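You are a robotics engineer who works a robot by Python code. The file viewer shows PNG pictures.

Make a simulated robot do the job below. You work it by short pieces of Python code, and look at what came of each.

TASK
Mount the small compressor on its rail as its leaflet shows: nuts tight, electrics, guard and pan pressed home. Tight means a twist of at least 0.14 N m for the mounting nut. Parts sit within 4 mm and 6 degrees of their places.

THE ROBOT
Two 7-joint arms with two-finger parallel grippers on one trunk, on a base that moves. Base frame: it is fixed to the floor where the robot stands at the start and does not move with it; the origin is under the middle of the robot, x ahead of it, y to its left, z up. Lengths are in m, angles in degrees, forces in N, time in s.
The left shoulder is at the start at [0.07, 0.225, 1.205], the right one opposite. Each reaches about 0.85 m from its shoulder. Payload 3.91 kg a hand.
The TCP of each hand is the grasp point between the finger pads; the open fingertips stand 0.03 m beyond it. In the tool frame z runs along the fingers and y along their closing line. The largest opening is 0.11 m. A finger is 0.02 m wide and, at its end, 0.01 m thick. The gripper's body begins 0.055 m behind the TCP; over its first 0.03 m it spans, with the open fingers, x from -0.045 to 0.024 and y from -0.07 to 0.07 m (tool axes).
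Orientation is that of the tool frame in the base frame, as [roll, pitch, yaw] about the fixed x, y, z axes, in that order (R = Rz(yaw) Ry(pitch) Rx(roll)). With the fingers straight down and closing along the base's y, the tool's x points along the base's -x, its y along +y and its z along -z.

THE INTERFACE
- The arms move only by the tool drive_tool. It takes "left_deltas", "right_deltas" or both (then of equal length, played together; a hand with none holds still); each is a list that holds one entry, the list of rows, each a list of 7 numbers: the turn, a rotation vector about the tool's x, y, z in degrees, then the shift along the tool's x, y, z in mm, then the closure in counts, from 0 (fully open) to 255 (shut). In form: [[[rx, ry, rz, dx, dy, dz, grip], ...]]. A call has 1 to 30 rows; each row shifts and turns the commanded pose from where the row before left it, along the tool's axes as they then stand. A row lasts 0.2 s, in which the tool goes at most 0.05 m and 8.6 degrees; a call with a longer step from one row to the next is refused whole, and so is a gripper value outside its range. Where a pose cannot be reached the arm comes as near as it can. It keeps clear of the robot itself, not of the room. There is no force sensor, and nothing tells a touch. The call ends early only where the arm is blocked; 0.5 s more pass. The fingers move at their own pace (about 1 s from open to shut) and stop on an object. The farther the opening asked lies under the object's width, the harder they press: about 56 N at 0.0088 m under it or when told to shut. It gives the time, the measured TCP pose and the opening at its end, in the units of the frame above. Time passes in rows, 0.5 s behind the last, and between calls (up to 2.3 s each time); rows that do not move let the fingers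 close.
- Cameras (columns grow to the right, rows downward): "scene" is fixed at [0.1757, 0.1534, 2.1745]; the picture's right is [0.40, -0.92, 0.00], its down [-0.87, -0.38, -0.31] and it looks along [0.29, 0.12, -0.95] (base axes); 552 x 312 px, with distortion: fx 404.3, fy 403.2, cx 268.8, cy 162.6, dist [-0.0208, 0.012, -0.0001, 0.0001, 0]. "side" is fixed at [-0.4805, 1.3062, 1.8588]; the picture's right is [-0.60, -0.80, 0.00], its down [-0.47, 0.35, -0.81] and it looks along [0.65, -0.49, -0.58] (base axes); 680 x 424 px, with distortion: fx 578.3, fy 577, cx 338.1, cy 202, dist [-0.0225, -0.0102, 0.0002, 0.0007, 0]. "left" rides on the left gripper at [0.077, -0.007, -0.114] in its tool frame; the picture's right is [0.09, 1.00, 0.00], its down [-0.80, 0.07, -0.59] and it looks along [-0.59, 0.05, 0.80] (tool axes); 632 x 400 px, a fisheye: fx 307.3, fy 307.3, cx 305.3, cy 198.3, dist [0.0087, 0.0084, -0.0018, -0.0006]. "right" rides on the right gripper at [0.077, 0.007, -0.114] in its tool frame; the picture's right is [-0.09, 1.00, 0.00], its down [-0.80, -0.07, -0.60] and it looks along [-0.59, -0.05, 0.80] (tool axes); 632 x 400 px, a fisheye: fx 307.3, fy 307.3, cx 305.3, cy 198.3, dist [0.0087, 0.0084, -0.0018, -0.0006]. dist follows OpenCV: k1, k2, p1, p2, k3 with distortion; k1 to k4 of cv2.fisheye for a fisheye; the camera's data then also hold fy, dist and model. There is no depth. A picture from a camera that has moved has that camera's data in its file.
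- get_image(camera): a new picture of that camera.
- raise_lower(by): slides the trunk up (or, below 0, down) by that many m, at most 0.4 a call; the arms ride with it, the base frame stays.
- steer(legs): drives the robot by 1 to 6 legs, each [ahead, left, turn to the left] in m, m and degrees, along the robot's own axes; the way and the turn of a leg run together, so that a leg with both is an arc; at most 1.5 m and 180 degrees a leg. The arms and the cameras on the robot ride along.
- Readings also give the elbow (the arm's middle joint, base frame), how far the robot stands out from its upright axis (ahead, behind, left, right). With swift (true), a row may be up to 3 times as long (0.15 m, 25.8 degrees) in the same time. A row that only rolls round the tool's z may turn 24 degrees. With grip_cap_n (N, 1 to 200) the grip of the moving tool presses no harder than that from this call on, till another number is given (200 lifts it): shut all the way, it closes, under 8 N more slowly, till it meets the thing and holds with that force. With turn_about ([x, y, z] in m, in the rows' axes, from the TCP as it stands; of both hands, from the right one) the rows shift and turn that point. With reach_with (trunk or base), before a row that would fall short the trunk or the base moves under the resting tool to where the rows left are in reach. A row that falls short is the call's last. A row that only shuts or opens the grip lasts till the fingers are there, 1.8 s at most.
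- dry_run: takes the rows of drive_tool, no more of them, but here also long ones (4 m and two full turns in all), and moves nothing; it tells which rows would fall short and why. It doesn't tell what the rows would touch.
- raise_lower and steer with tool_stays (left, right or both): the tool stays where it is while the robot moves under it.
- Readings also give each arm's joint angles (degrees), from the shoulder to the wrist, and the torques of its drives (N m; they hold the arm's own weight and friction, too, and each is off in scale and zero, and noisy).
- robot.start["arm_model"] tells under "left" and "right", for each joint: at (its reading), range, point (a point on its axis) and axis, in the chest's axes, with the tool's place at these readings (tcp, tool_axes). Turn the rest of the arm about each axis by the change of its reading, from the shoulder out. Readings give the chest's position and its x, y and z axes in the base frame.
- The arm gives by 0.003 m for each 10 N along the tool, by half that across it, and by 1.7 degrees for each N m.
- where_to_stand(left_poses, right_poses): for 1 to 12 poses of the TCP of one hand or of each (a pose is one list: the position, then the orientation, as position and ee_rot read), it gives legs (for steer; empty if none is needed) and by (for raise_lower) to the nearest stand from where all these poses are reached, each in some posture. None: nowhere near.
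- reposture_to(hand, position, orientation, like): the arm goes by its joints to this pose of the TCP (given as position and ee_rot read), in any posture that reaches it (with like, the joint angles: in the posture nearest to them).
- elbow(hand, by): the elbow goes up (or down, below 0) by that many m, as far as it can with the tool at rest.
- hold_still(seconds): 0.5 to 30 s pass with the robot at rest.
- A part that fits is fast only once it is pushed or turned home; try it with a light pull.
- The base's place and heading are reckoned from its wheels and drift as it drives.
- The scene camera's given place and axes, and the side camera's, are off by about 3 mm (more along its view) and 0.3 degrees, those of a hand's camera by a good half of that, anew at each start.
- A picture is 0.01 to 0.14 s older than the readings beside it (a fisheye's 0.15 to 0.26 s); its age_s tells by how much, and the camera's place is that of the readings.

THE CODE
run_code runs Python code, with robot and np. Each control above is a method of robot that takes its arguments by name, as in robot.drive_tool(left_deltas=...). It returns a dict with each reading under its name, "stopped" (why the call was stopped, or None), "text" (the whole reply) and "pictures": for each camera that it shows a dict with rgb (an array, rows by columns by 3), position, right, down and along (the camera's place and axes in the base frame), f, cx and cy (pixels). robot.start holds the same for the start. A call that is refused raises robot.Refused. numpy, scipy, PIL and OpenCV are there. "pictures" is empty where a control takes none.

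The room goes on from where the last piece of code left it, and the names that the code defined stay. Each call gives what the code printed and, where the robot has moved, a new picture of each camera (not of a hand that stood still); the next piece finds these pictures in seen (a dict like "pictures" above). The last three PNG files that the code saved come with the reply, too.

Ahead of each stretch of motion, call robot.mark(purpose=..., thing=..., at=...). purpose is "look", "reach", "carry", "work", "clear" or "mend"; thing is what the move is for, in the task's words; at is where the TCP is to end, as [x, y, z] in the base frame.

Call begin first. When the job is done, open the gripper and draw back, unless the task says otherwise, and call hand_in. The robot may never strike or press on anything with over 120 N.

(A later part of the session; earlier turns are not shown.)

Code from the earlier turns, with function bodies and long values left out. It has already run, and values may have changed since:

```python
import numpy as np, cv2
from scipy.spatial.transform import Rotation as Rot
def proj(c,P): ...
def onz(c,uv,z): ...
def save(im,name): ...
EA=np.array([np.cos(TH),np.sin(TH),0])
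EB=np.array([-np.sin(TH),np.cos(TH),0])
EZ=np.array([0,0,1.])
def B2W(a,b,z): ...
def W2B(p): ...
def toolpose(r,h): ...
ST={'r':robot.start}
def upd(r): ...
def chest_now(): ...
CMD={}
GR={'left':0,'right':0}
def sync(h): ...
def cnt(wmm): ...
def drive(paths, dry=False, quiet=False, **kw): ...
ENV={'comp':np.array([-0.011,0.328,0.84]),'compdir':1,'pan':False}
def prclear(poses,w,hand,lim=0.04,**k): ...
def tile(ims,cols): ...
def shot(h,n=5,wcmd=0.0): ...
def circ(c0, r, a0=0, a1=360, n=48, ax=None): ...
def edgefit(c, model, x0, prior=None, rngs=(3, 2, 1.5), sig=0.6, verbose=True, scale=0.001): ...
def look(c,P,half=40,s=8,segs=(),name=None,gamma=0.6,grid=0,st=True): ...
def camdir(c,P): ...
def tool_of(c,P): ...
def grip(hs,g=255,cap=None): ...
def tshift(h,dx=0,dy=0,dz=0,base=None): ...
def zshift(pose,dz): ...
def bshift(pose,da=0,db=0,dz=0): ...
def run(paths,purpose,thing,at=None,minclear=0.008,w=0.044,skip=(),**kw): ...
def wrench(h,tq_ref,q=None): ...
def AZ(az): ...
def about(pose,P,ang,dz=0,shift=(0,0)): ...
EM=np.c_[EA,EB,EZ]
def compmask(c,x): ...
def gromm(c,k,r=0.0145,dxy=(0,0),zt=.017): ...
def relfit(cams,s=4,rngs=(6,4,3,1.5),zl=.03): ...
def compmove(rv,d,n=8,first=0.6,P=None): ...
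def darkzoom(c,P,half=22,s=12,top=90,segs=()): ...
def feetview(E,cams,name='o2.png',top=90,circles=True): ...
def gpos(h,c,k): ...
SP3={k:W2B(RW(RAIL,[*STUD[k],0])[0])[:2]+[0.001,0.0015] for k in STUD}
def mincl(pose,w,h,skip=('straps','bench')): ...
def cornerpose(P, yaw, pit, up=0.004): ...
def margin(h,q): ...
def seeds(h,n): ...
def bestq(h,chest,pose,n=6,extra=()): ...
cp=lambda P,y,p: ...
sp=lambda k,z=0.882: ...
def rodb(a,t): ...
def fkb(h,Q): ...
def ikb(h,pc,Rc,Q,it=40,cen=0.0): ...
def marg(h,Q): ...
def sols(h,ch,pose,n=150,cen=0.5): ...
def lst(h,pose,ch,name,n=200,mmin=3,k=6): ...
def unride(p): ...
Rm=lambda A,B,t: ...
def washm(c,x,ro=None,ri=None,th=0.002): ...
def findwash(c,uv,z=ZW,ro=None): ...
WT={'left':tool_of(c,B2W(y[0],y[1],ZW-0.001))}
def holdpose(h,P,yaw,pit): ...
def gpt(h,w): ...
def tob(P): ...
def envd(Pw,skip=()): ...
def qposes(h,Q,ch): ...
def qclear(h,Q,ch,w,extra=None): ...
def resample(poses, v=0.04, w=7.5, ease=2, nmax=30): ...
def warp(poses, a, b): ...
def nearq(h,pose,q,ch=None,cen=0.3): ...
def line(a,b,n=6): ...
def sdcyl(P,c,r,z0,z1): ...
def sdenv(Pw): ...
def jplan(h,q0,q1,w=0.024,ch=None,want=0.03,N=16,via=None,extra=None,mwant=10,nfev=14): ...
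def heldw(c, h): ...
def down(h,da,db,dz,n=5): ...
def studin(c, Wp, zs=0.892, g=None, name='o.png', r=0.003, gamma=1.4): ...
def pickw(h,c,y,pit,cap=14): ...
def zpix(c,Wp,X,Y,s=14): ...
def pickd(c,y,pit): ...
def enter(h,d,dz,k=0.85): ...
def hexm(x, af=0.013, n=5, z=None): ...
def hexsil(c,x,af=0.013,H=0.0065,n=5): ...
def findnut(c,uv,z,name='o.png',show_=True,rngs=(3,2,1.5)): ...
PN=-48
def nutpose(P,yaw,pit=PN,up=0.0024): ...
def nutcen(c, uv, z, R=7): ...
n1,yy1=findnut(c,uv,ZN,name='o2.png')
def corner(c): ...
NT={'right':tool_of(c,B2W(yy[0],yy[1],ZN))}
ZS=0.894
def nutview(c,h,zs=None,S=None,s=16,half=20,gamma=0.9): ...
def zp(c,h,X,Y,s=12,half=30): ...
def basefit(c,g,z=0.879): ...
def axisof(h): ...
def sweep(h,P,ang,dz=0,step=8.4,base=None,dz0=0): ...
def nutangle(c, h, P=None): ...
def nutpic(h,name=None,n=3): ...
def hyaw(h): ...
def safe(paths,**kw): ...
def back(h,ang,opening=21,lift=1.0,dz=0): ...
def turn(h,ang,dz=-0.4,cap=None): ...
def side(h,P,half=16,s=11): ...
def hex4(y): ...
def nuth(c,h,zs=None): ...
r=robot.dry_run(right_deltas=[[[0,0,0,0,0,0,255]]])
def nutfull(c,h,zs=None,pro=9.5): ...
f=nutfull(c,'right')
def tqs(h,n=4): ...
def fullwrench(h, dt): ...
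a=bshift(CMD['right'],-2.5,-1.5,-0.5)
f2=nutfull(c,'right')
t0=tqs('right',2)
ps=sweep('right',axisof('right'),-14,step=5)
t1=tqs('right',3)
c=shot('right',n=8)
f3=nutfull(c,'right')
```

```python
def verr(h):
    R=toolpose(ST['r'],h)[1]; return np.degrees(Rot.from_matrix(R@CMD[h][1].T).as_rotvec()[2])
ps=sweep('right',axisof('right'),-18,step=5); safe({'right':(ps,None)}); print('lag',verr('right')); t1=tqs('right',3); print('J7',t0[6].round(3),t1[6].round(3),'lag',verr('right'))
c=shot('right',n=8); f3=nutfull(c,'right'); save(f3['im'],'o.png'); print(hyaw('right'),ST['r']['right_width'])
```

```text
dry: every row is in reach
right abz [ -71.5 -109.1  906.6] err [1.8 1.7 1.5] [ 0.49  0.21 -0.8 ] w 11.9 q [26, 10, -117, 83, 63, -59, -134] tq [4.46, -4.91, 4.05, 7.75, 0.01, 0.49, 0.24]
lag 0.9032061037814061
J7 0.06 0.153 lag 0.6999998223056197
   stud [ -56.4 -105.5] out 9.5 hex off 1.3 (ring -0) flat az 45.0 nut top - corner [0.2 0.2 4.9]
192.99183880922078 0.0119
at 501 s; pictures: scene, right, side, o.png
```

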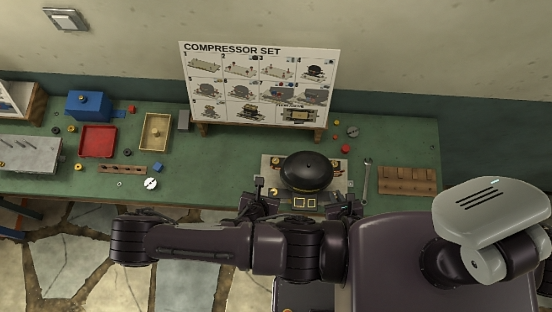

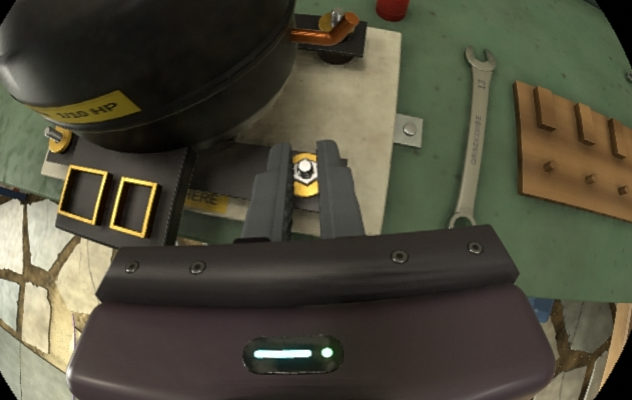

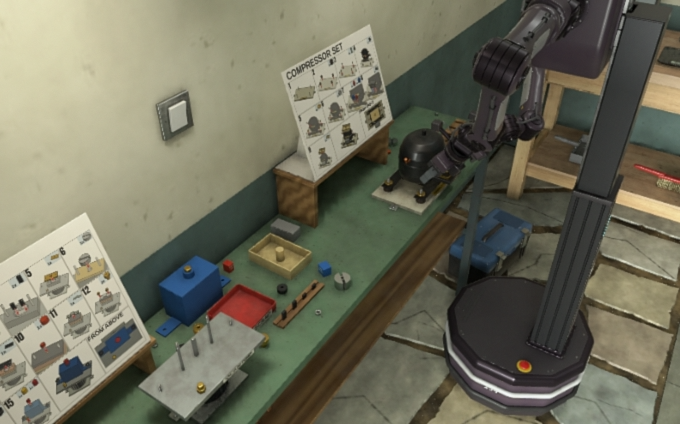

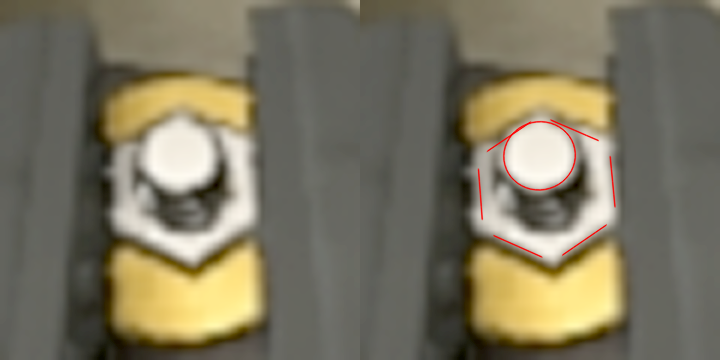

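```python
ps=sweep('right',axisof('right'),-20,step=7); safe({'right':(ps,None)}); print('lag',verr('right')); 
for i in range(2): r=upd(robot.hold_still(seconds=0.5)); print(r['right_joint torques'],verr('right'),r['right_width'])
c=shot('right',n=8); f3=nutfull(c,'right'); save(f3['im'],'o.png'); print(hyaw('right'),ST['r']['right_width'])
```

```text
dry: every row is in reach
right abz [ -72.9 -104.3  906. ] err [0.7 0.9 0.9] [ 0.84  0.61 -1.2 ] w 12.7 q [21, -4, -117, 67, 83, -70, -138] tq [3.52, -7.2, 3.63, 7.24, 0.03, 0.43, 0.28]
lag 1.4278209821663177
[3.53, -7.77, 3.66, 6.68, -0.07, 0.39, 0.16] 0.9766933268131084 0.0127
[3.82, -7.33, 3.13, 7.23, -0.11, 0.24, 0.16] 0.9511264599525547 0.0127
   stud [ -57. -106.] out 9.3 hex off 7.8 (ring 6) flat az 31.8 nut top - corner [0.3 0.1 5.9]
172.99183880922078 0.0127
at 503 s; pictures: scene, right, side, o.png
```

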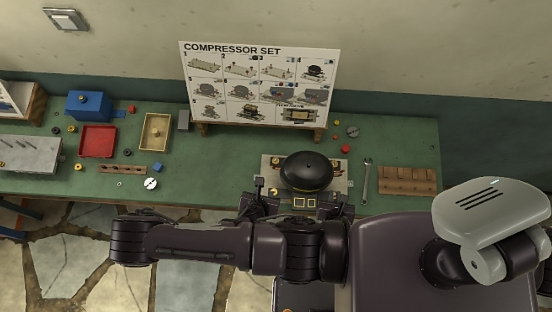

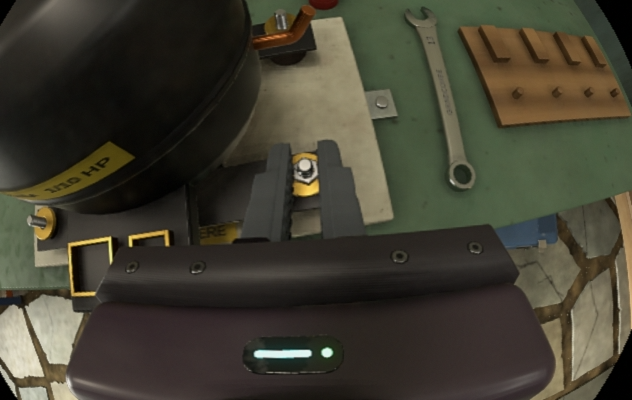

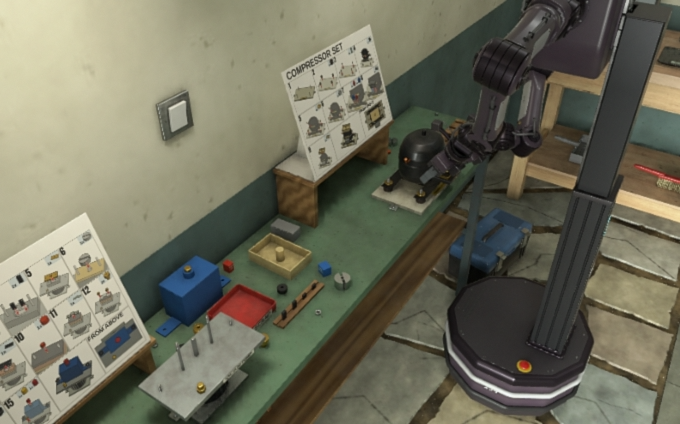

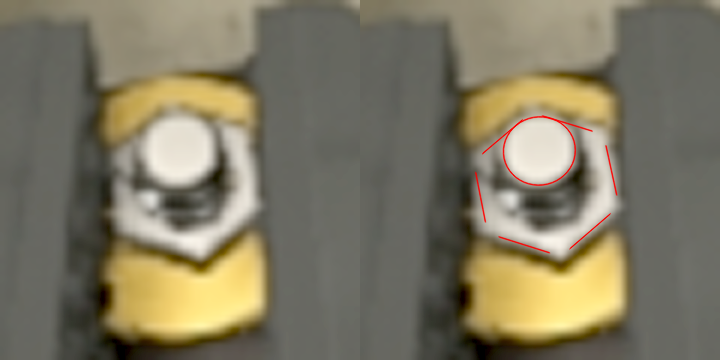

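```python
SP3['FR']=np.array([-0.0562,-0.1058]); SP3['BR']=np.array([0.0542,-0.1066])
ENV['nostud']='BR'
for zc_ in(1.44,1.36):
  ch=chest_now(); ch=(ch[0]+EZ*(zc_-ch[0][2]),ch[1]); print(zc_)
  for y in(238,243,270,300,315,330,345):
    pose=nutpose(np.r_[SP3['BR'],0.8835],y,-50); Q,m,el=sols('right',ch,pose,100)
    cl_=min(mincl(pose,0.022,'right',skip=('straps','bench','plate'))[0],mincl(zshift(pose,5),0.022,'right',skip=('straps','bench','plate'))[0])
    print('  ',y,'clear %.0f'%(cl_*1000),mincl(pose,0.022,'right',skip=('straps','bench','plate'))[1:],(round(m[0]),Q[0].round().astype(int).tolist(),(el[0]*1000).round().tolist()) if len(m) else None)
```

```text
1.44
   238 clear 1 ('tubes', 'body') (38, [37, 28, -94, 83, 0, -15, -131], [-143.0, -529.0, 1221.0])
   243 clear 3 ('tubes', 'body') (37, [44, 27, -102, 82, 0, -10, -127], [-119.0, -527.0, 1239.0])
   270 clear 15 ('shell', 'tip') (30, [57, 21, -112, 70, -11, 17, -133], [-73.0, -497.0, 1276.0])
   300 clear 24 ('shell', 'tip') (15, [65, 2, -132, 45, -10, 50, -137], [-42.0, -405.0, 1301.0])
   315 clear 23 ('shell', 'tip') (1, [60, -10, -146, 22, -1, 71, -135], [-63.0, -344.0, 1278.0])
   330 clear 18 ('wall', 'wrist') None
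   345 clear 6 ('wall', 'wrist') None
1.36
   238 clear 1 ('tubes', 'body') (45, [42, 34, -91, 99, -7, -24, -126], [-134.0, -560.0, 1169.0])
   243 clear 3 ('tubes', 'body') (46, [46, 35, -94, 98, -10, -18, -126], [-123.0, -561.0, 1180.0])
   270 clear 15 ('shell', 'tip') (40, [63, 29, -107, 86, -18, 11, -129], [-68.0, -536.0, 1234.0])
   300 clear 24 ('shell', 'tip') (27, [74, 12, -120, 64, -26, 43, -144], [-26.0, -455.0, 1268.0])
   315 clear 23 ('shell', 'tip') (14, [77, 0, -133, 51, -21, 60, -146], [-19.0, -394.0, 1279.0])
   330 clear 18 ('wall', 'wrist') (-3, [47, -20, 32, 15, -45, -103, 84], [-89.0, -312.0, 1178.0])
   345 clear 6 ('wall', 'wrist') None
at 503 s; pictures: none, as the robot has not moved
```

```python
ch=chest_now()
for pit,ys in((-47,(252,312)),(-44,(258,318)),(-40,(267,327)),(-35,(275,335))):
  for y in ys:
    pose=nutpose(np.r_[SP3['BR'],0.8815],y,pit); Q,m,el=sols('right',ch,pose,100)
    a=[mincl(zshift(pose,dz),0.022,'right',skip=('straps','bench','plate')) for dz in(0,6,20)]
    print(pit,y,'clear',[round(k[0]*1000) for k in a],a[0][1:],(round(m[0]),Q[0].round().astype(int).tolist()) if len(m) else None)
```

```text
-47 252 clear [8, 5, 5] ('tubes', 'body') (36, [53, 24, -110, 79, -5, -4, -123])
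-47 312 clear [26, 24, 22] ('shell', 'tip') (7, [64, -7, -140, 32, -13, 61, -143])
-44 258 clear [7, 6, 6] ('tubes', 'body') (34, [56, 23, -110, 77, -11, 0, -125])
-44 318 clear [24, 22, 20] ('shell', 'tip') (2, [64, -11, -145, 29, -13, 64, -144])
-40 267 clear [9, 8, 8] ('tubes', 'body') (32, [60, 19, -113, 74, -18, 5, -127])
-40 327 clear [21, 19, 16] ('shell', 'tip') (1, [38, -22, 14, 22, -16, -89, 59])
-35 275 clear [9, 9, 9] ('tubes', 'body') (30, [65, 14, -117, 70, -24, 9, -128])
-35 335 clear [19, 17, 13] ('shell', 'tip') (0, [37, -23, 6, 24, -17, -90, 56])
at 503 s; pictures: none, as the robot has not moved
```

```python
drive({'right':([CMD['right']],cnt(24))}); sync('right')
ENV['nostud']=None; ZN=0.8448
gN=nutpose([n1[0]+0.0005,n1[1]-0.0005,0.8395+0.0024],232.5); prclear([gN],0.024,'right')
rel=CMD['right']; out=tshift('right',dz=-36,base=rel); hov=zshift(gN,14); pre=zshift(gN,40)
qn=np.array(ST['r']['right_joint angles']); q0=nearq('right',out,qn,cen=0); q1=nearq('right',pre,[60,50,-110,70,0,10,-130]); print(q0.round(),q1.round())
Q,ps=jplan('right',q0,q1,w=0.024)
pr=resample(line(rel,out)[:-1]+warp(ps,out,pre)+line(pre,hov)[1:],v=0.042); print(len(pr))
run({'right':(pr,None)},'reach','nut',at=gN[0],w=0.024,minclear=0.002,skip=('studs',))
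c=shot('right'); uv=nutcen(c,proj(c,B2W(n1[0],n1[1],ZN))[0],ZN); nn,yy=findnut(c,uv,ZN); print(corner(c)*1000)
```

```text
right abz [ -72.1 -102.6  906.1] err [1.5 2.7 1. ] [ 0.09  0.   -0.54] w 24.5 q [21, -4, -116, 66, 83, -71, -138] tq [5.84, -6.87, 4.62, 6.33, 0.53, 0.44, 0.12]
clear right {'bench': (0, 'tip', 0), 'board': (33, 'body', 0)}
[  39.  -13. -142.   73.   84.  -99. -120.] [  46.   55.  -97.   68.   -3.   24. -125.]
plan cost 1.48 clear mid 29 mm, margin 0, length 496 mm
18
clear right {'bench': (14, 'tip', 17), 'shell': (18, 'tip', 0), 'tubes': (26, 'finger', 3), 'shelf': (22, 'finger', 0), 'straps': (17, 'tip', 0), 'board': (24, 'body', 12)}
dry: every row is in reach
right abz [ 137.3 -471.5  879.7] err [ 0.5 -0.9 -1.3] [-0.04  0.5   0.04] w 24.5 q [33, 51, -75, 61, -15, 25, -139] tq [12.85, 6.29, 8.26, 2.27, 0.9, 0.42, 0.01]
hole [ 147.1  -459.7     4.25] hex [ 147.02 -459.71] flat az 23.0 (ring 22.3) af 12.46
[ 147.26681737 -458.66605087  853.17198884]
at 508 s; pictures: scene, right, side, o.png
```

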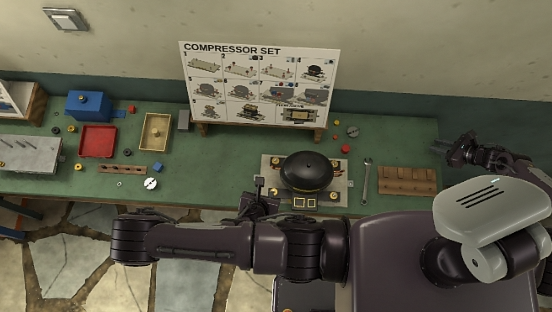

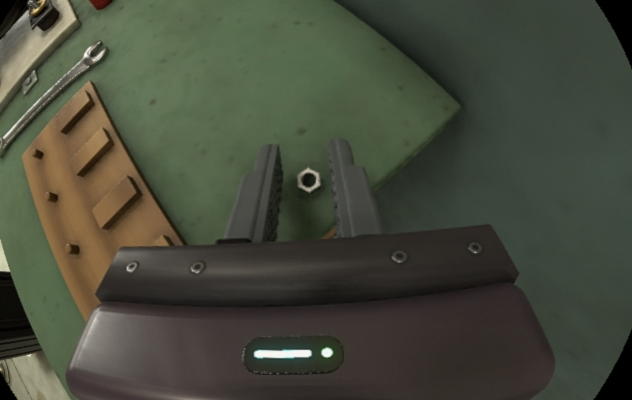

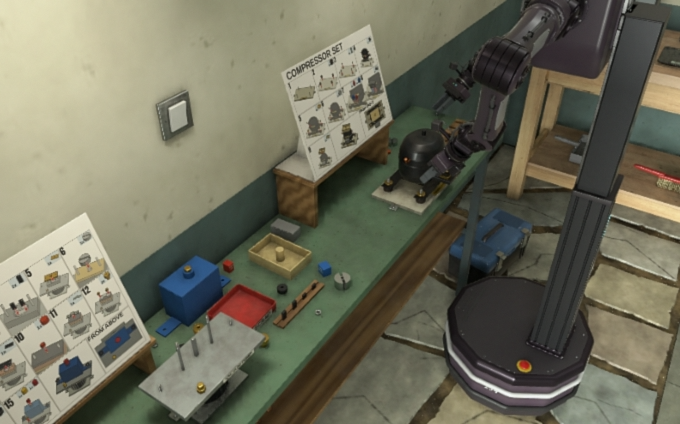

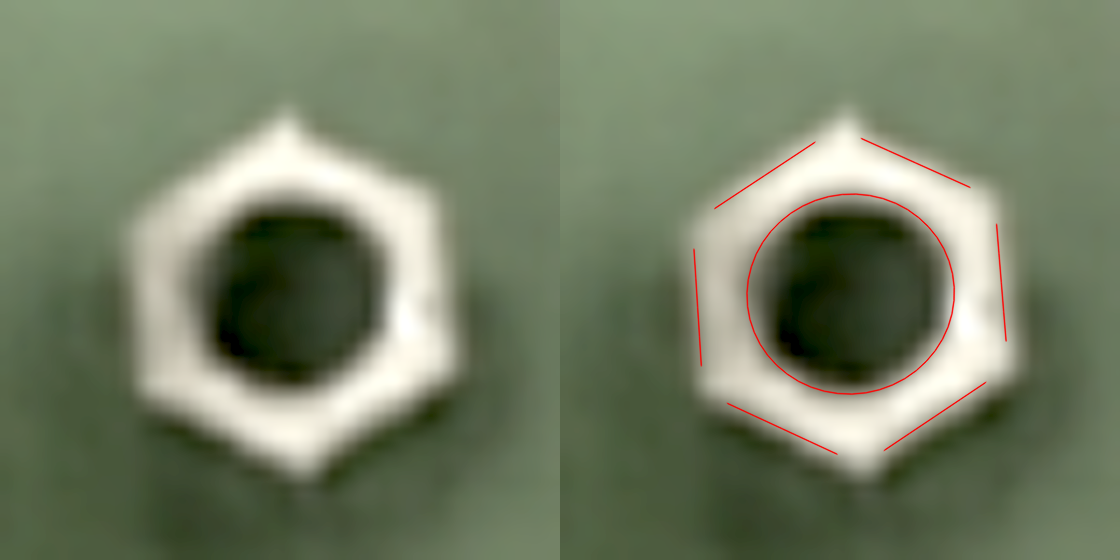

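```python
def picknut(h,c,nn,zc=0.8392):
    d=(np.array([nn[0],nn[1],zc])-corner(c))*1000; print('move',d.round(1))
    drive({h:(down(h,*d,n=4),None)}); grip([h],255,cap=20)
    c=shot(h); uv=nutcen(c,proj(c,B2W(nn[0],nn[1],ZN))[0],ZN,3); n_,yy=findnut(c,uv,ZN); print('corner',(corner(c)*1000).round(1))
    NT[h]=tool_of(c,B2W((n_[0]+yy[0])/2,(n_[1]+yy[1])/2,ZN)); WT[h]=NT[h]; print(NT[h]*1000)
picknut('right',c,nn)
ENV['nostud']='BR'
tg=holdpose('right',np.r_[SP3['BR'],ZS+0.0065+0.010],309,PN); up=zshift(CMD['right'],30); pre=bshift(tg,4,-8,12)
qn=np.array(ST['r']['right_joint angles']); q0=nearq('right',up,qn,cen=0); q1=nearq('right',pre,[64,-5,-138,36,-13,58,-141]); print(q1.round())
Q,ps=jplan('right',q0,q1,w=0.013)
pr=resample(line(CMD['right'],up)[:-1]+warp(ps,up,pre)+line(pre,tg)[1:],v=0.04); print(len(pr)); prclear(pr,0.013,'right')
sw=[holdpose('right',np.r_[SP3['BR'],0.887],y,PN) for y in(309,280,249,280,309,249,309)]; prclear(sw,0.022,'right')
r=drive({'right':(pr+sw,None)},dry=True)
```

```text
move [ -0.2  -1.  -14. ]
right abz [ 137.4 -471.6  867. ] err [ 0.8  0.  -0. ] [-0.24  0.5   0.04] w 24.5 q [33, 48, -75, 57, -14, 27, -140] tq [13.31, 6.36, 7.3, 1.95, 0.69, 0.41, 0.05]
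right abz [ 137.5 -472.1  867. ] err [ 0.9 -0.5 -0. ] [-0.12  0.7   0.11] w 12.6 q [33, 48, -75, 57, -14, 27, -140] tq [11.58, 5.81, 7.31, 1.9, 0.63, 0.34, 0.01]
hole [ 147.18 -459.53    4.34] hex [ 147.06 -459.56] flat az 20.9 (ring 21.4) af 12.55
corner [ 147.  -460.2  840.2]
[-6.10721123 -0.29210906 27.40065339]
[  72.    1. -133.   48.  -18.   55. -144.]
plan cost 0.57 clear mid 34 mm, margin 14, length 355 mm
14
clear right {'bench': (12, 'tip', 0), 'shell': (23, 'tip', 13), 'tubes': (29, 'tip', 13), 'straps': (35, 'tip', 13), 'board': (34, 'tip', 6)}
clear right {'shell': (15, 'tip', 2), 'tubes': (6, 'body', 2), 'straps': (12, 'tip', 0), 'plate': (31, 'tip', 0), 'small': (38, 'finger', 1)}
dry: every row is in reach
at 511 s; pictures: scene, right, side, o.png
```

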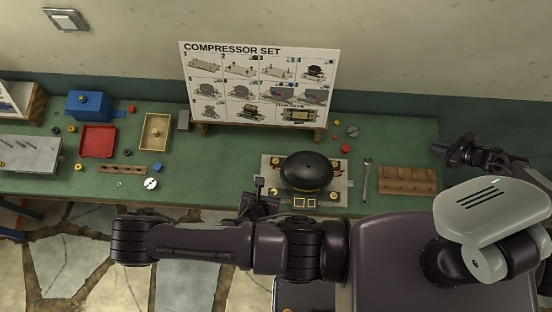

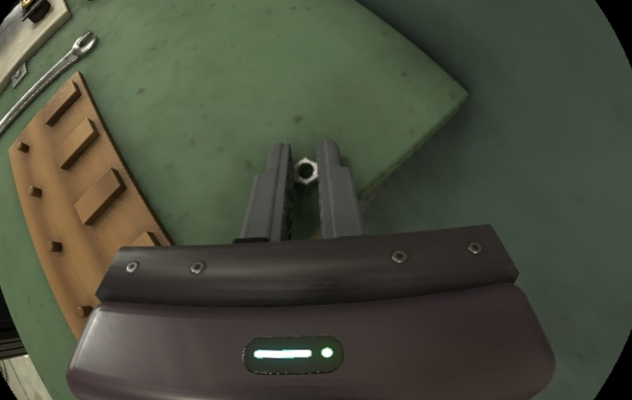

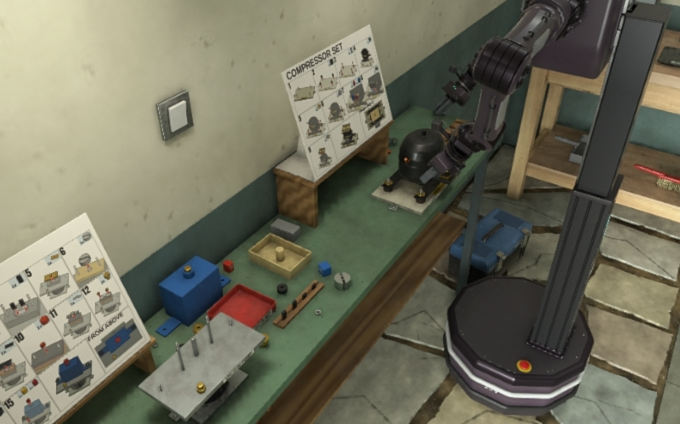

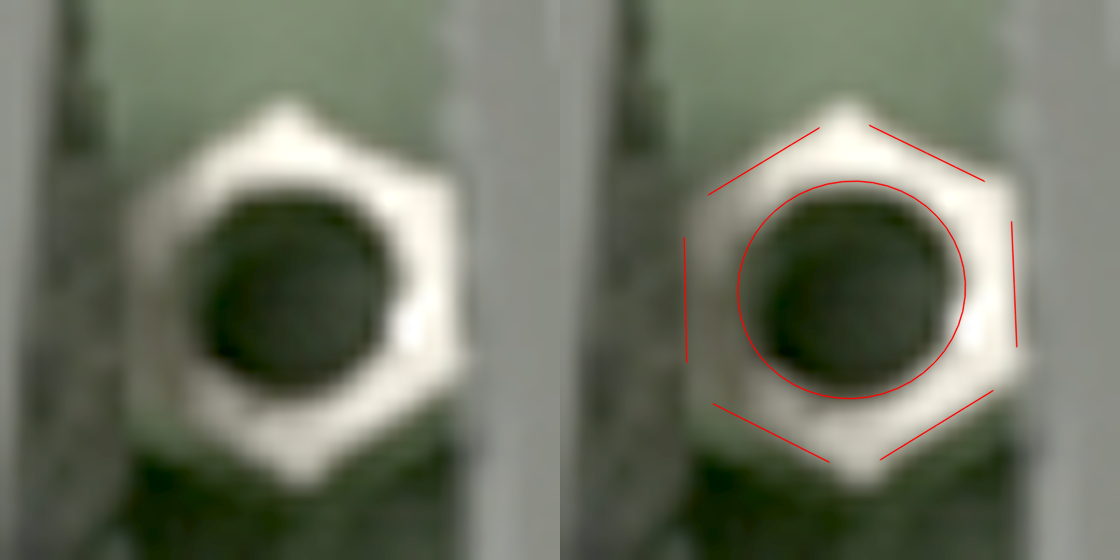

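```python
tg=holdpose('right',np.r_[SP3['BR'],ZS+0.0065+0.010],311,PN); pre=bshift(tg,4,-8,12)
pr=resample(line(CMD['right'],up)[:-1]+warp(ps,up,pre)+line(pre,tg)[1:],v=0.04)
run({'right':(pr,None)},'carry','nut',at=holdpose('right',np.r_[SP3['BR'],0.889],311,PN)[0],w=0.013,minclear=0.006)
def nutalign(h,k,n=8):
    c=shot(h,n=n); p,R=c['tool']; Pn=W2B(p+R@NT[h]); y=basefit(c,SP3[k]); d=(y-Pn[:2])*1000
    print('washer',(y*1000).round(2),'delta',d.round(2),'gap %.1f'%((Pn[2]-0.0065-ZS)*1000))
    save(nutview(c,h,S=np.r_[y,ZS],half=30,s=12),'o.png'); return c,Pn,d
c,Pn,d=nutalign('right','BR')
```

```text
clear right {'bench': (13, 'tip', 0), 'shell': (22, 'tip', 13), 'tubes': (29, 'tip', 13)}
dry: every row is in reach
right abz [  65.6 -118.1  933.4] err [0.5 0.6 0. ] [-0.2  -0.2  -0.36] w 12.5 q [68, -2, -126, 41, -33, 55, -159] tq [20.59, -1.19, 7.74, -0.17, 0.34, 0.55, 0.13]
  fit rms px 0.14 used [10, 12]
washer [  53.3  -106.92] delta [-0.64 -0.67] gap 10.5
nut top [  53.94 -106.25  910.96]
at 514 s; pictures: scene, right, side, o.png
```

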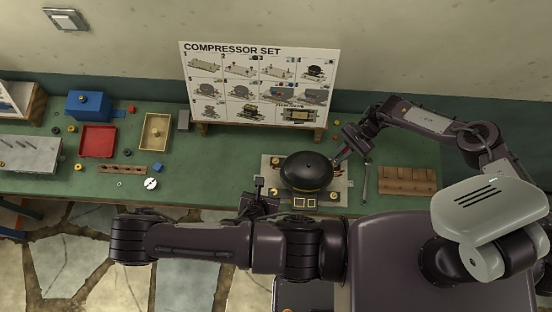

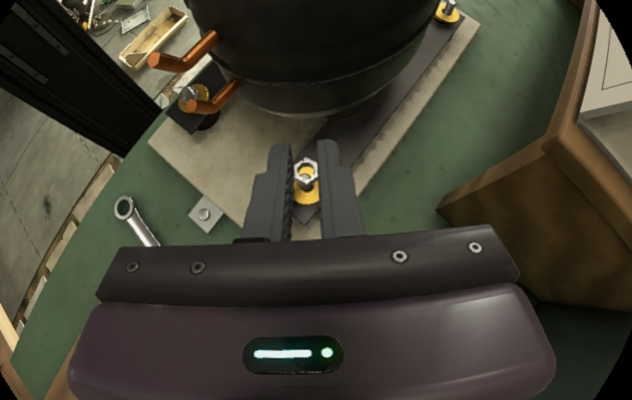

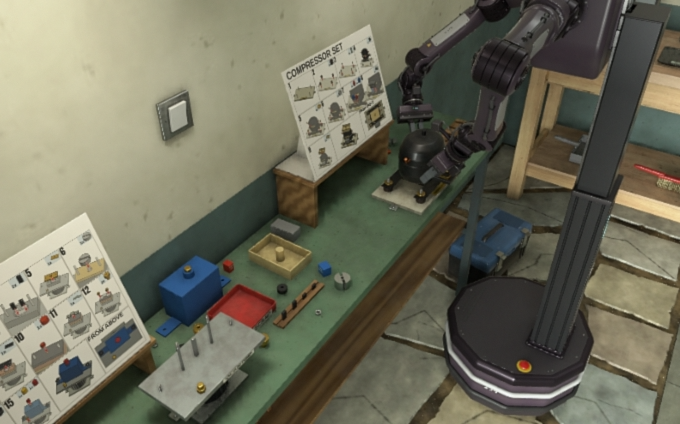

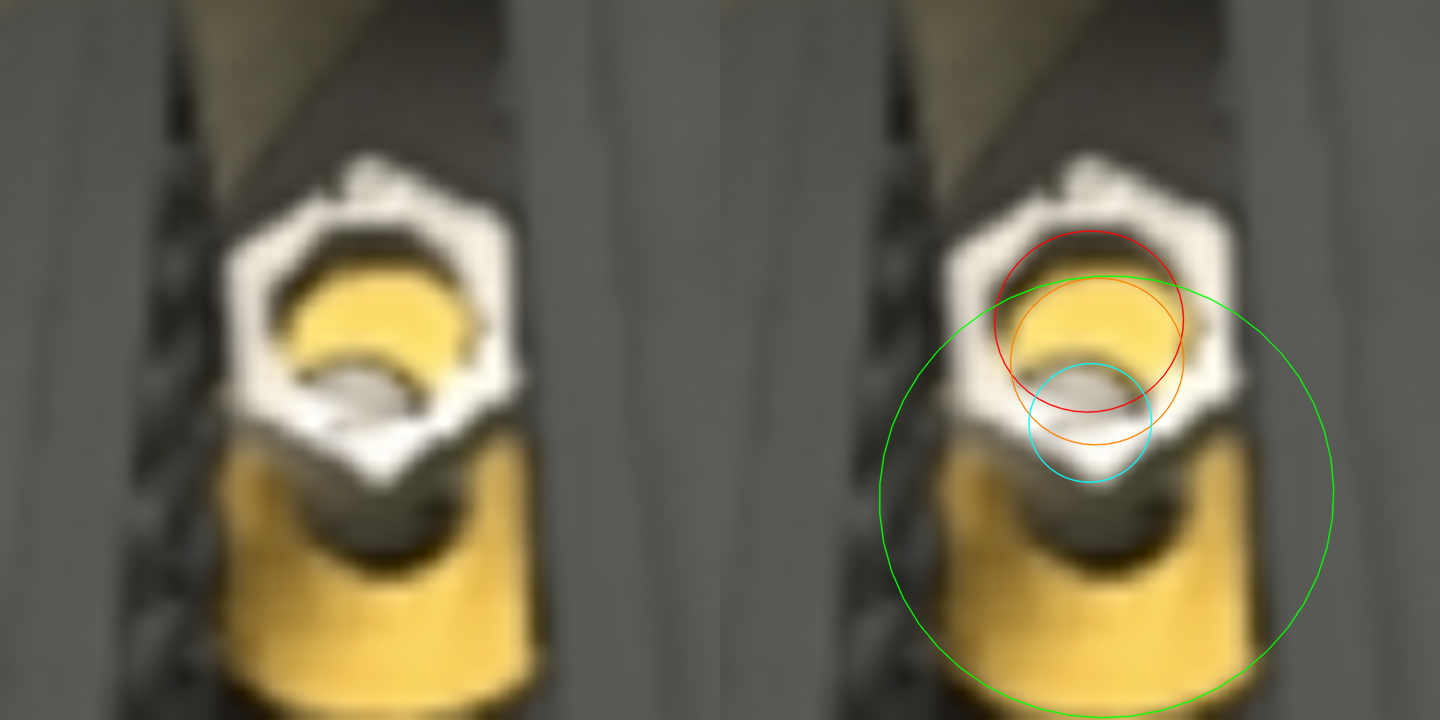

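```python
s=W2B(onz(c,zp(c,'right',358,427),ZS)); d=(s-Pn)*1000; print(s*1000,d)
drive({'right':(down('right',d[0]*.85,d[1]*.85,-7,n=3),None)})
def nutover(h,n=8):
    c=shot(h,n=n); p,R=c['tool']; Pn=W2B(p+R@NT[h]); P0=B2W(Pn[0],Pn[1],ZS); dd=camdir(c,P0)
    y=edgefit(c,lambda y:[circ(B2W(y[0],y[1],ZS),0.0031,dd+95,dd+265,14)],Pn[:2],rngs=(2.5,1.5)); d=(y-Pn[:2])*1000
    print('stud',(y*1000).round(2),'delta',d.round(2),'gap %.1f'%((Pn[2]-0.0065-ZS)*1000)); save(nutview(c,h,S=np.r_[y,ZS],half=24,s=15),'o.png'); return c,Pn,d
c,Pn,d=nutover('right')
```

```text
[  52.99336605 -107.45728636  894.        ] [ -0.94284468  -1.20946242 -16.9631337 ]
right abz [  65.2 -120.3  927.6] err [ 1.  -0.6  1.2] [-0.2  -0.3  -0.36] w 12.5 q [67, -2, -127, 40, -32, 55, -159] tq [19.92, -1.74, 6.9, -1.01, 0.46, 0.46, 0.03]
  fit rms px 0.08 used [14]
stud [  54.49 -108.85] delta [-0.06 -0.09] gap 4.1
nut top [  54.55 -108.76  904.58]
at 516 s; pictures: scene, right, side, o.png
```

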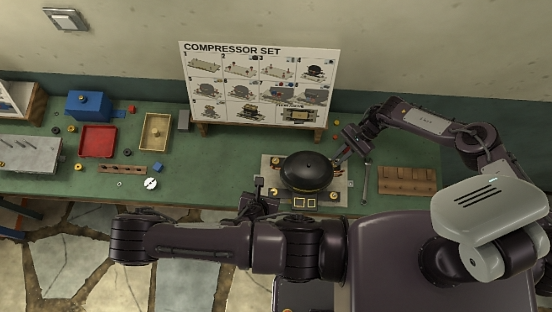

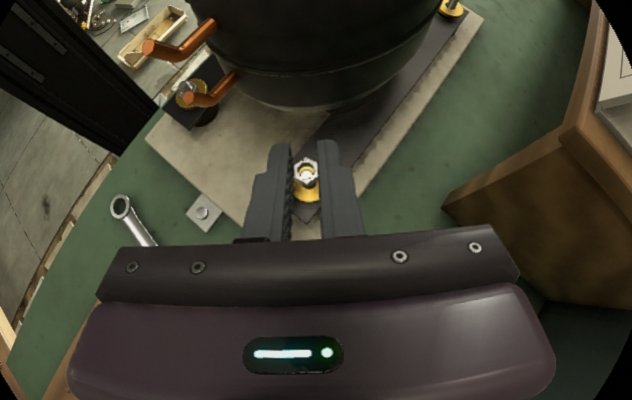

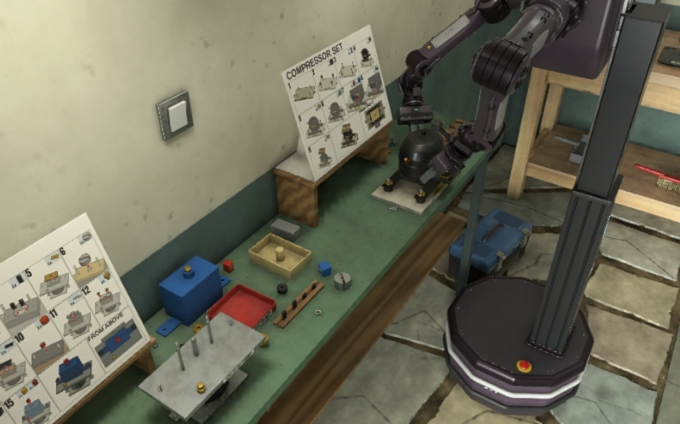

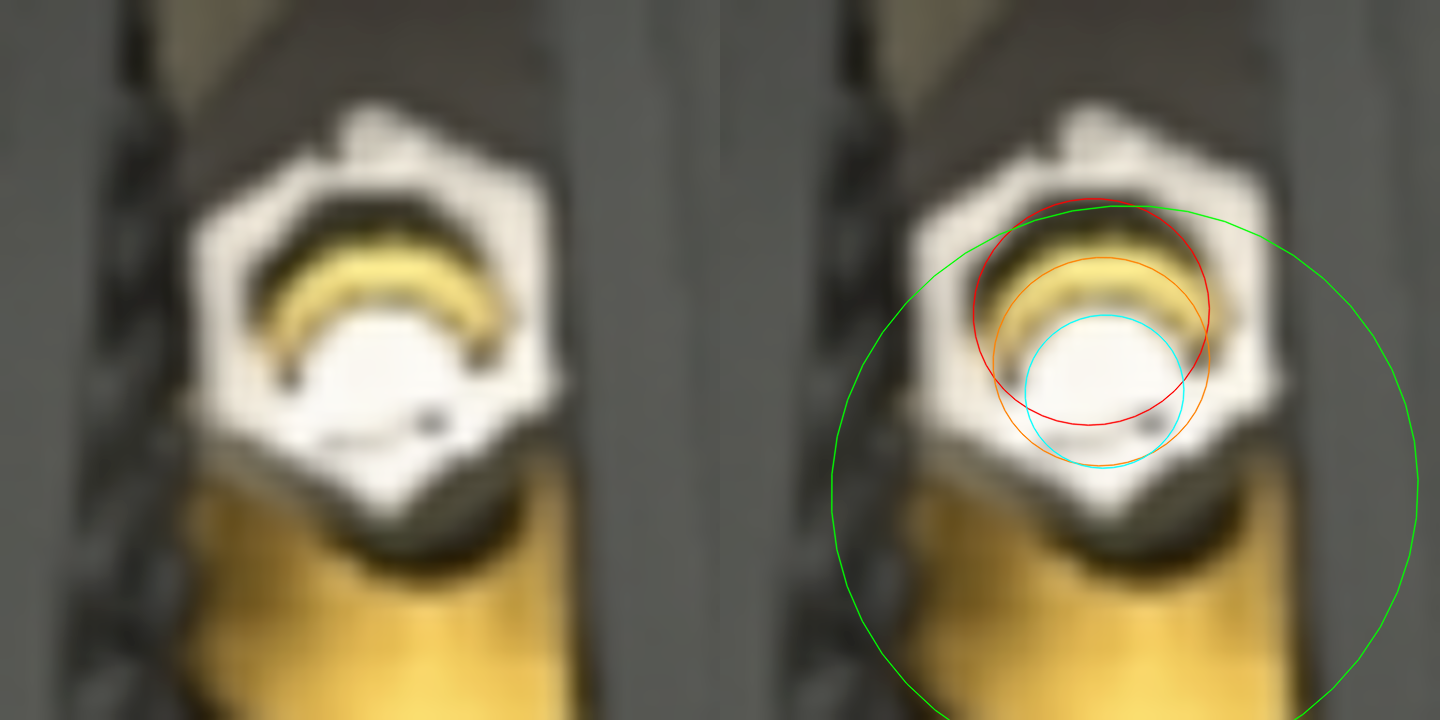

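```python
tq0=np.array(ST['r']['right_joint torques'])
drive({'right':([zshift(CMD['right'],-z) for z in(1.5,3.2,5,7.5,10.5,13.5,15.5,16.8)],None)}); print(wrench('right',tq0).round(1))
c=shot('right',n=6); f=nutfull(c,'right',pro=4.5); p,R=c['tool']; print(W2B(p+R@NT['right'])*1000); save(f['im'],'o.png')
```

```text
right abz [  64.6 -120.1  912.9] err [ 0.3 -0.4  3.3] [-0.15  0.2  -0.49] w 12.5 q [64, -6, -130, 32, -30, 59, -158] tq [19.24, -0.68, 3.25, -3.86, 0.38, -0.47, 0.09]
[ 4.6 -0.  -9.3]
   stud [  53.4 -107.2] out 2.9 hex off 0.2 (ring 1) flat az 41.4 nut top - corner [-0.6  0.4  5.6]
[  53.25387687 -107.32616399  890.17859153]
at 518 s; pictures: scene, right, side, o.png
```

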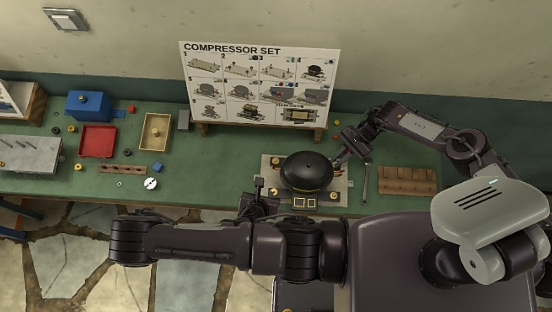

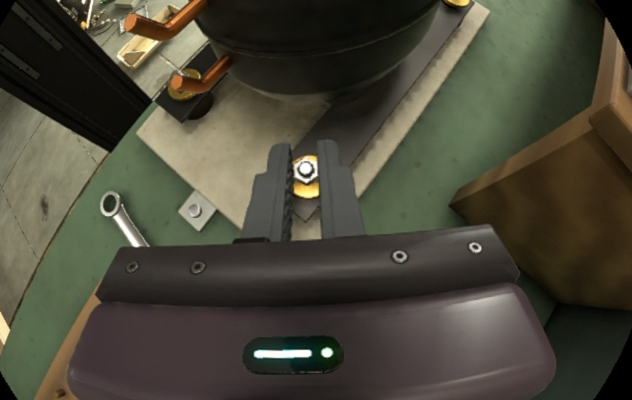

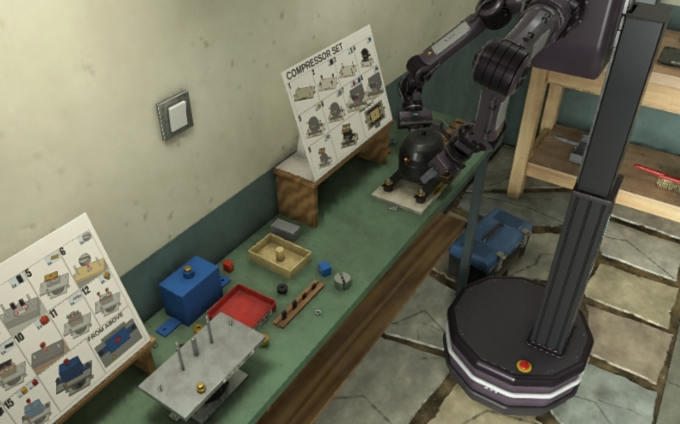

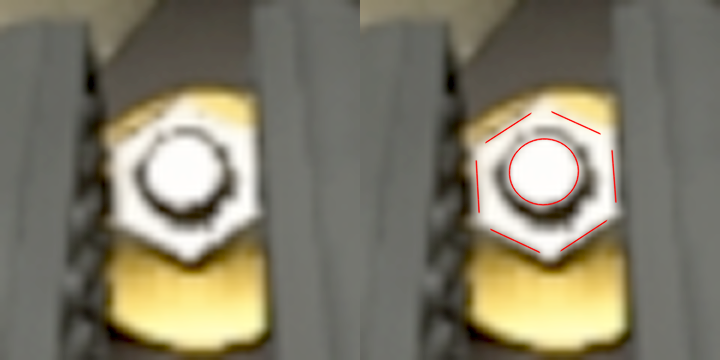

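```python
def cycle(h,ang,dz=-0.2,shift=(0,0),opening=21,lift=0.5,cap=None,fwd=None):
    P=axisof(h); b=sweep(h,P,ang,dz=-lift,dz0=lift); n=len(b); b=[bshift(p,shift[0]*(i+1)/n,shift[1]*(i+1)/n,dz*0.5*(i+1)/n) for i,p in enumerate(b)]
    P2=b[-1][0]+b[-1][1]@NT[h]; t=sweep(h,P2,-(ang if fwd is None else fwd),dz=dz*0.5,base=b[-1]); kw={} if cap is None else dict(grip_cap_n=cap)
    paths={h:([CMD[h]]+b+[b[-1]]+t,[cnt(opening)]*(n+1)+[255]*(len(t)+1))}
    r=drive(paths,dry=True,quiet=True)
    if 'every row' not in r['text']: raise RuntimeError(r['text'])
    return drive(paths,**kw)
robot.mark(purpose='work',thing='nut (rear right): turn it tight',at=about(CMD['right'],axisof('right'),-60,-5)[0].round(4).tolist())
ps=sweep('right',axisof('right'),-60,dz=0.3); safe({'right':(ps,None)})
c=shot('right',n=4); f=nutfull(c,'right',pro=4.5); ims=[f['im'][:,:360]]; NS_=1
for i in range(4):
    cycle('right',60,cap=200 if i==0 else None); NS_+=1
    c=shot('right',n=4); f=nutfull(c,'right',pro=4.5+0.2*NS_); ims.append(f['im'][:,:360]); print('   corner',(corner(c)*1000).round(1))
save(tile(ims,5),'o.png')
```

```text
dry: every row is in reach
right abz [  48.2 -123.   912.1] err [-0.1  0.1  2.2] [-0.02  0.5  -0.16] w 12.5 q [45, 28, -98, 82, -9, -5, -132] tq [13.74, 2.1, 8.97, 3.93, 0.64, -0.07, 0.21]
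   stud [  53.7 -107.4] out 3.2 hex off 1.5 (ring -2) flat az 42.7 nut top - corner [0.1 0.6 6. ]
dry: every row is in reach
right abz [  47.9 -123.2  910.1] err [-0.4 -0.1  0.4] [-0.22  0.2  -0.16] w 12.1 q [44, 28, -97, 82, -10, -6, -133] tq [17.17, 0.27, 13.52, 6.75, 2.17, 0.53, 0.16]
   stud [  53.5 -107.2] out 3.3 hex off 1.0 (ring 1) flat az 41.9 nut top - corner [0.4 1.7 7.9]
   corner [  53.1 -108.8  882.8]
dry: every row is in reach
right abz [  48.  -122.9  910.6] err [-0.3  0.2  1.1] [-0.22  0.4  -0.16] w 12.1 q [43, 28, -96, 82, -10, -5, -134] tq [16.32, 1.46, 11.69, 4.48, 1.58, 0.24, 0.16]
   stud [  53.2 -106.8] out 3.5 hex off -0.7 (ring -0) flat az 40.3 nut top - corner [0.4 1.5 7. ]
   corner [  52.8 -108.3  883.5]
dry: every row is in reach
right abz [  47.7 -123.4  910. ] err [-0.6 -0.3  0.7] [-0.37  0.1  -0.03] w 12.1 q [42, 28, -95, 82, -11, -6, -134] tq [17.58, 0.02, 12.95, 6.78, 2.23, 0.63, 0.19]
   stud [  53.9 -106.6] out 3.7 hex off -0.3 (ring 0) flat az 40.5 nut top - corner [0.6 2.1 7.4]
   corner [  53.3 -108.8  882.8]
dry: every row is in reach
right abz [  47.4 -123.7  910.5] err [-1.  -0.6  1.4] [-0.4   0.2  -0.09] w 12.0 q [43, 28, -96, 82, -10, -6, -134] tq [16.69, -0.47, 13.19, 7.03, 2.0, 0.81, 0.13]
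   stud [  53.3 -107.3] out 3.5 hex off 0.3 (ring -1) flat az 41.1 nut top - corner [0.7 2.4 7.8]
   corner [  52.5 -109.6  882.8]
at 541 s; pictures: scene, right, side, o.png
```

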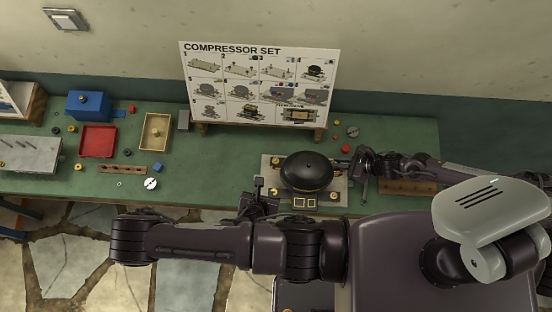

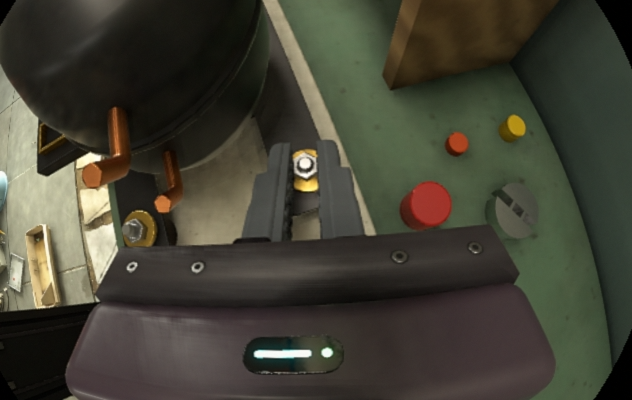

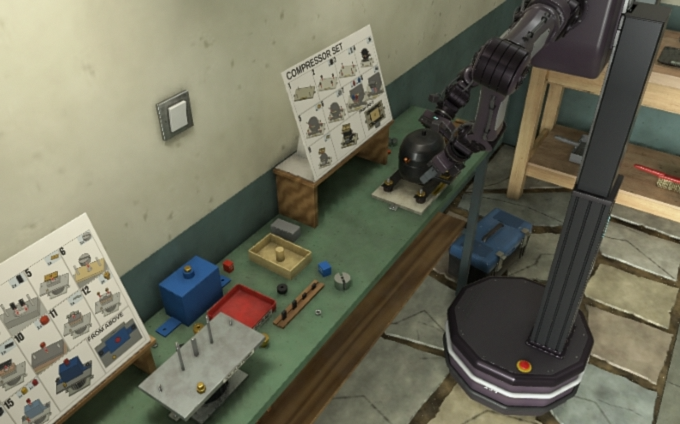

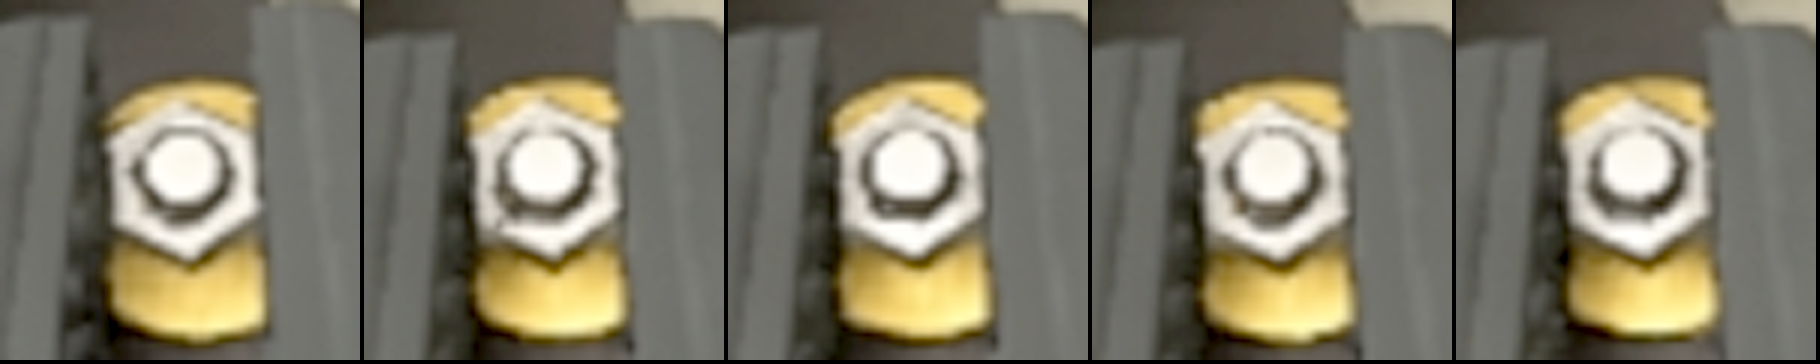

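```python
import inspect
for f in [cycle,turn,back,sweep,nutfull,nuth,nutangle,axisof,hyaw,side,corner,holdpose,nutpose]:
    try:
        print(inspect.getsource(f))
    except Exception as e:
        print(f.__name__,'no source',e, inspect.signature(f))
print(CMD['right'],GR, WT)
```

```text
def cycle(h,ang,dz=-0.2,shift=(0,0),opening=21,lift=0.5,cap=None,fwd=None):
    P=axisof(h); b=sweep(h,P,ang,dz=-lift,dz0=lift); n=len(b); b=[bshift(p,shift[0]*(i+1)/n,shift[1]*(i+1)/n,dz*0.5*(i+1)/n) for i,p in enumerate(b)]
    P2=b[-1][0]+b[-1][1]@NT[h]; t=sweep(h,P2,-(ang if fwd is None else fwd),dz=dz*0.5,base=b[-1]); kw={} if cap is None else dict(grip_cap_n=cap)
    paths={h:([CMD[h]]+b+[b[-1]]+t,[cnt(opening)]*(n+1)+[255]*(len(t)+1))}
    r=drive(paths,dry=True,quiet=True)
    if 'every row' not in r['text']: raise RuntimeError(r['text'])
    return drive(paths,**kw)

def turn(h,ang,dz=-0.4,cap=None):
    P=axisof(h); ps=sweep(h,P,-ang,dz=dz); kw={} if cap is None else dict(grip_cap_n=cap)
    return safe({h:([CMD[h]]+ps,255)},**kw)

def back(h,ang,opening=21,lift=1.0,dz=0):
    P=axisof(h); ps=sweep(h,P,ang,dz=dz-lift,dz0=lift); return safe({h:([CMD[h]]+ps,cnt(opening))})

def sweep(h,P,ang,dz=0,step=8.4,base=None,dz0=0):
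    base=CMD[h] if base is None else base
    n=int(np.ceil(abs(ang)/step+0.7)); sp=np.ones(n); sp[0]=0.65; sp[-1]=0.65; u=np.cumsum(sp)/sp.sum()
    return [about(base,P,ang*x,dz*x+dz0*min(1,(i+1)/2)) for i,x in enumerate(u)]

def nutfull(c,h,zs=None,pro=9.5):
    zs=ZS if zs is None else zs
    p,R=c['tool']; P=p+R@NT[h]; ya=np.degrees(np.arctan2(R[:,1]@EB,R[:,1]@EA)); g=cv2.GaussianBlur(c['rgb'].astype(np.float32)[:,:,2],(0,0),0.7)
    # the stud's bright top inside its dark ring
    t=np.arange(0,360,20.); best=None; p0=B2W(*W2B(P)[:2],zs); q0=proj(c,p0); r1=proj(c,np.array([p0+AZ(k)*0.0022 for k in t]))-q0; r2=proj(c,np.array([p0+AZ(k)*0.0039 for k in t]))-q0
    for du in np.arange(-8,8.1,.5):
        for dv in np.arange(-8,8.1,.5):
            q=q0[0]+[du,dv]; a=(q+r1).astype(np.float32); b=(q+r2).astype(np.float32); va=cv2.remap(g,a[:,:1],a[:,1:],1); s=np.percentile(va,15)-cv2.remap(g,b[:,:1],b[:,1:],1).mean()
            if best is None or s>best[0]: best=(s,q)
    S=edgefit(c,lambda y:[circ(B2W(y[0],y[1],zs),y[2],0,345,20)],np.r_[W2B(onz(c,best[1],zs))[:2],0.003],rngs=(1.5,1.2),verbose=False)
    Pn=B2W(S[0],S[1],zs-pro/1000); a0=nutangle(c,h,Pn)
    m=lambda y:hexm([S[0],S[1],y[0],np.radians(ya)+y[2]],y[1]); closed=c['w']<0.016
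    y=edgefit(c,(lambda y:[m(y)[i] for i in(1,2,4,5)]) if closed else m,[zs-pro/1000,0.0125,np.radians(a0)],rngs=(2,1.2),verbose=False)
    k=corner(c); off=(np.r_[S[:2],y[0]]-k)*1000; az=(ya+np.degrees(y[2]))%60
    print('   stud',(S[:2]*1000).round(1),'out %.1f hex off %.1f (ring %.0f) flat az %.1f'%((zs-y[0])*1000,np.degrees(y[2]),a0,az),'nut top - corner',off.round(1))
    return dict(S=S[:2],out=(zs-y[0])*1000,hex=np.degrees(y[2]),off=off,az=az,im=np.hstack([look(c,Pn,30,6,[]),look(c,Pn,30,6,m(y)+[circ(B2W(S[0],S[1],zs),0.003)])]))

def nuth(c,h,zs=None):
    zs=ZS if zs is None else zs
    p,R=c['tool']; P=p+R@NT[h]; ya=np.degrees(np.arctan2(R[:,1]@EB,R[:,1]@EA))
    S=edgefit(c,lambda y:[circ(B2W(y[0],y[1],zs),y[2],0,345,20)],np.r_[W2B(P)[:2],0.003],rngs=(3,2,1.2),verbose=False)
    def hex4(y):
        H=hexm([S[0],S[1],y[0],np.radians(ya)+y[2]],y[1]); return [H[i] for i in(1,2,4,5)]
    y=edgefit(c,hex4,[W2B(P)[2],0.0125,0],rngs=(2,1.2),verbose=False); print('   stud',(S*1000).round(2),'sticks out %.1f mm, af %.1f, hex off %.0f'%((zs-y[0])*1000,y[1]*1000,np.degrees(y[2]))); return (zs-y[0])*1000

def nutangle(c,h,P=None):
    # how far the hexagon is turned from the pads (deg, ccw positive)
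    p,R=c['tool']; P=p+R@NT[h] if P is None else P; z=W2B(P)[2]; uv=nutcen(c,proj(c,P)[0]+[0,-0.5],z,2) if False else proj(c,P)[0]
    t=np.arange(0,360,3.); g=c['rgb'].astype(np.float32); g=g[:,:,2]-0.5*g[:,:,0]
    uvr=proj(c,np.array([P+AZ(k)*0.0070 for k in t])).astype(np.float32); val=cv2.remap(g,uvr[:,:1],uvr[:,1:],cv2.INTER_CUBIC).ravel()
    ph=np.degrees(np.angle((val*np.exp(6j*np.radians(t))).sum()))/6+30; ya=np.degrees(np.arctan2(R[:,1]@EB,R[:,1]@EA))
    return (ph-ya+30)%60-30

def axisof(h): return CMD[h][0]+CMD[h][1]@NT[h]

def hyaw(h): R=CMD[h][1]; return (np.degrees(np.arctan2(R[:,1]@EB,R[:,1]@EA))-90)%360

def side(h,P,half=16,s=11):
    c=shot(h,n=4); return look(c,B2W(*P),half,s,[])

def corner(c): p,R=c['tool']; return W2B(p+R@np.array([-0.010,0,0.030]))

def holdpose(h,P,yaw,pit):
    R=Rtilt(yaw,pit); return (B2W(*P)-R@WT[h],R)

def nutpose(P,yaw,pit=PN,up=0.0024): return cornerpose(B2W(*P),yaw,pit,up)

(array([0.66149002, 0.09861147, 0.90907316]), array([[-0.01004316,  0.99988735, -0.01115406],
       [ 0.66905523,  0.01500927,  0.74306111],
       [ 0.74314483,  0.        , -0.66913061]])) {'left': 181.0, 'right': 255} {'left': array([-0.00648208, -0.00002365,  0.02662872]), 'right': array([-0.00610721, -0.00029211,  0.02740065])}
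at 541 s; pictures: none, as the robot has not moved
```

```python
c=shot('right'); r=nutfull(c,'right',pro=3.5); save(r['im'],'a.png') if False else None
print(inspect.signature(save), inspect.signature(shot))
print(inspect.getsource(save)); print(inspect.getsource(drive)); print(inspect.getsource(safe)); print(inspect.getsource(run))
print(NT, corner(c), c['w'])
```

```text
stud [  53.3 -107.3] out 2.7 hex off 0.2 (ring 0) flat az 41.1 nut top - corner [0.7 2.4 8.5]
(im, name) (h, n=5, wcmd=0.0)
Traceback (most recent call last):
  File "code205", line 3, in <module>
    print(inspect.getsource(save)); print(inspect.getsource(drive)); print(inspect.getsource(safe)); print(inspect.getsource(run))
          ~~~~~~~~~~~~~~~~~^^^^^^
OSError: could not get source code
at 541 s; pictures: none, as the robot has not moved
```

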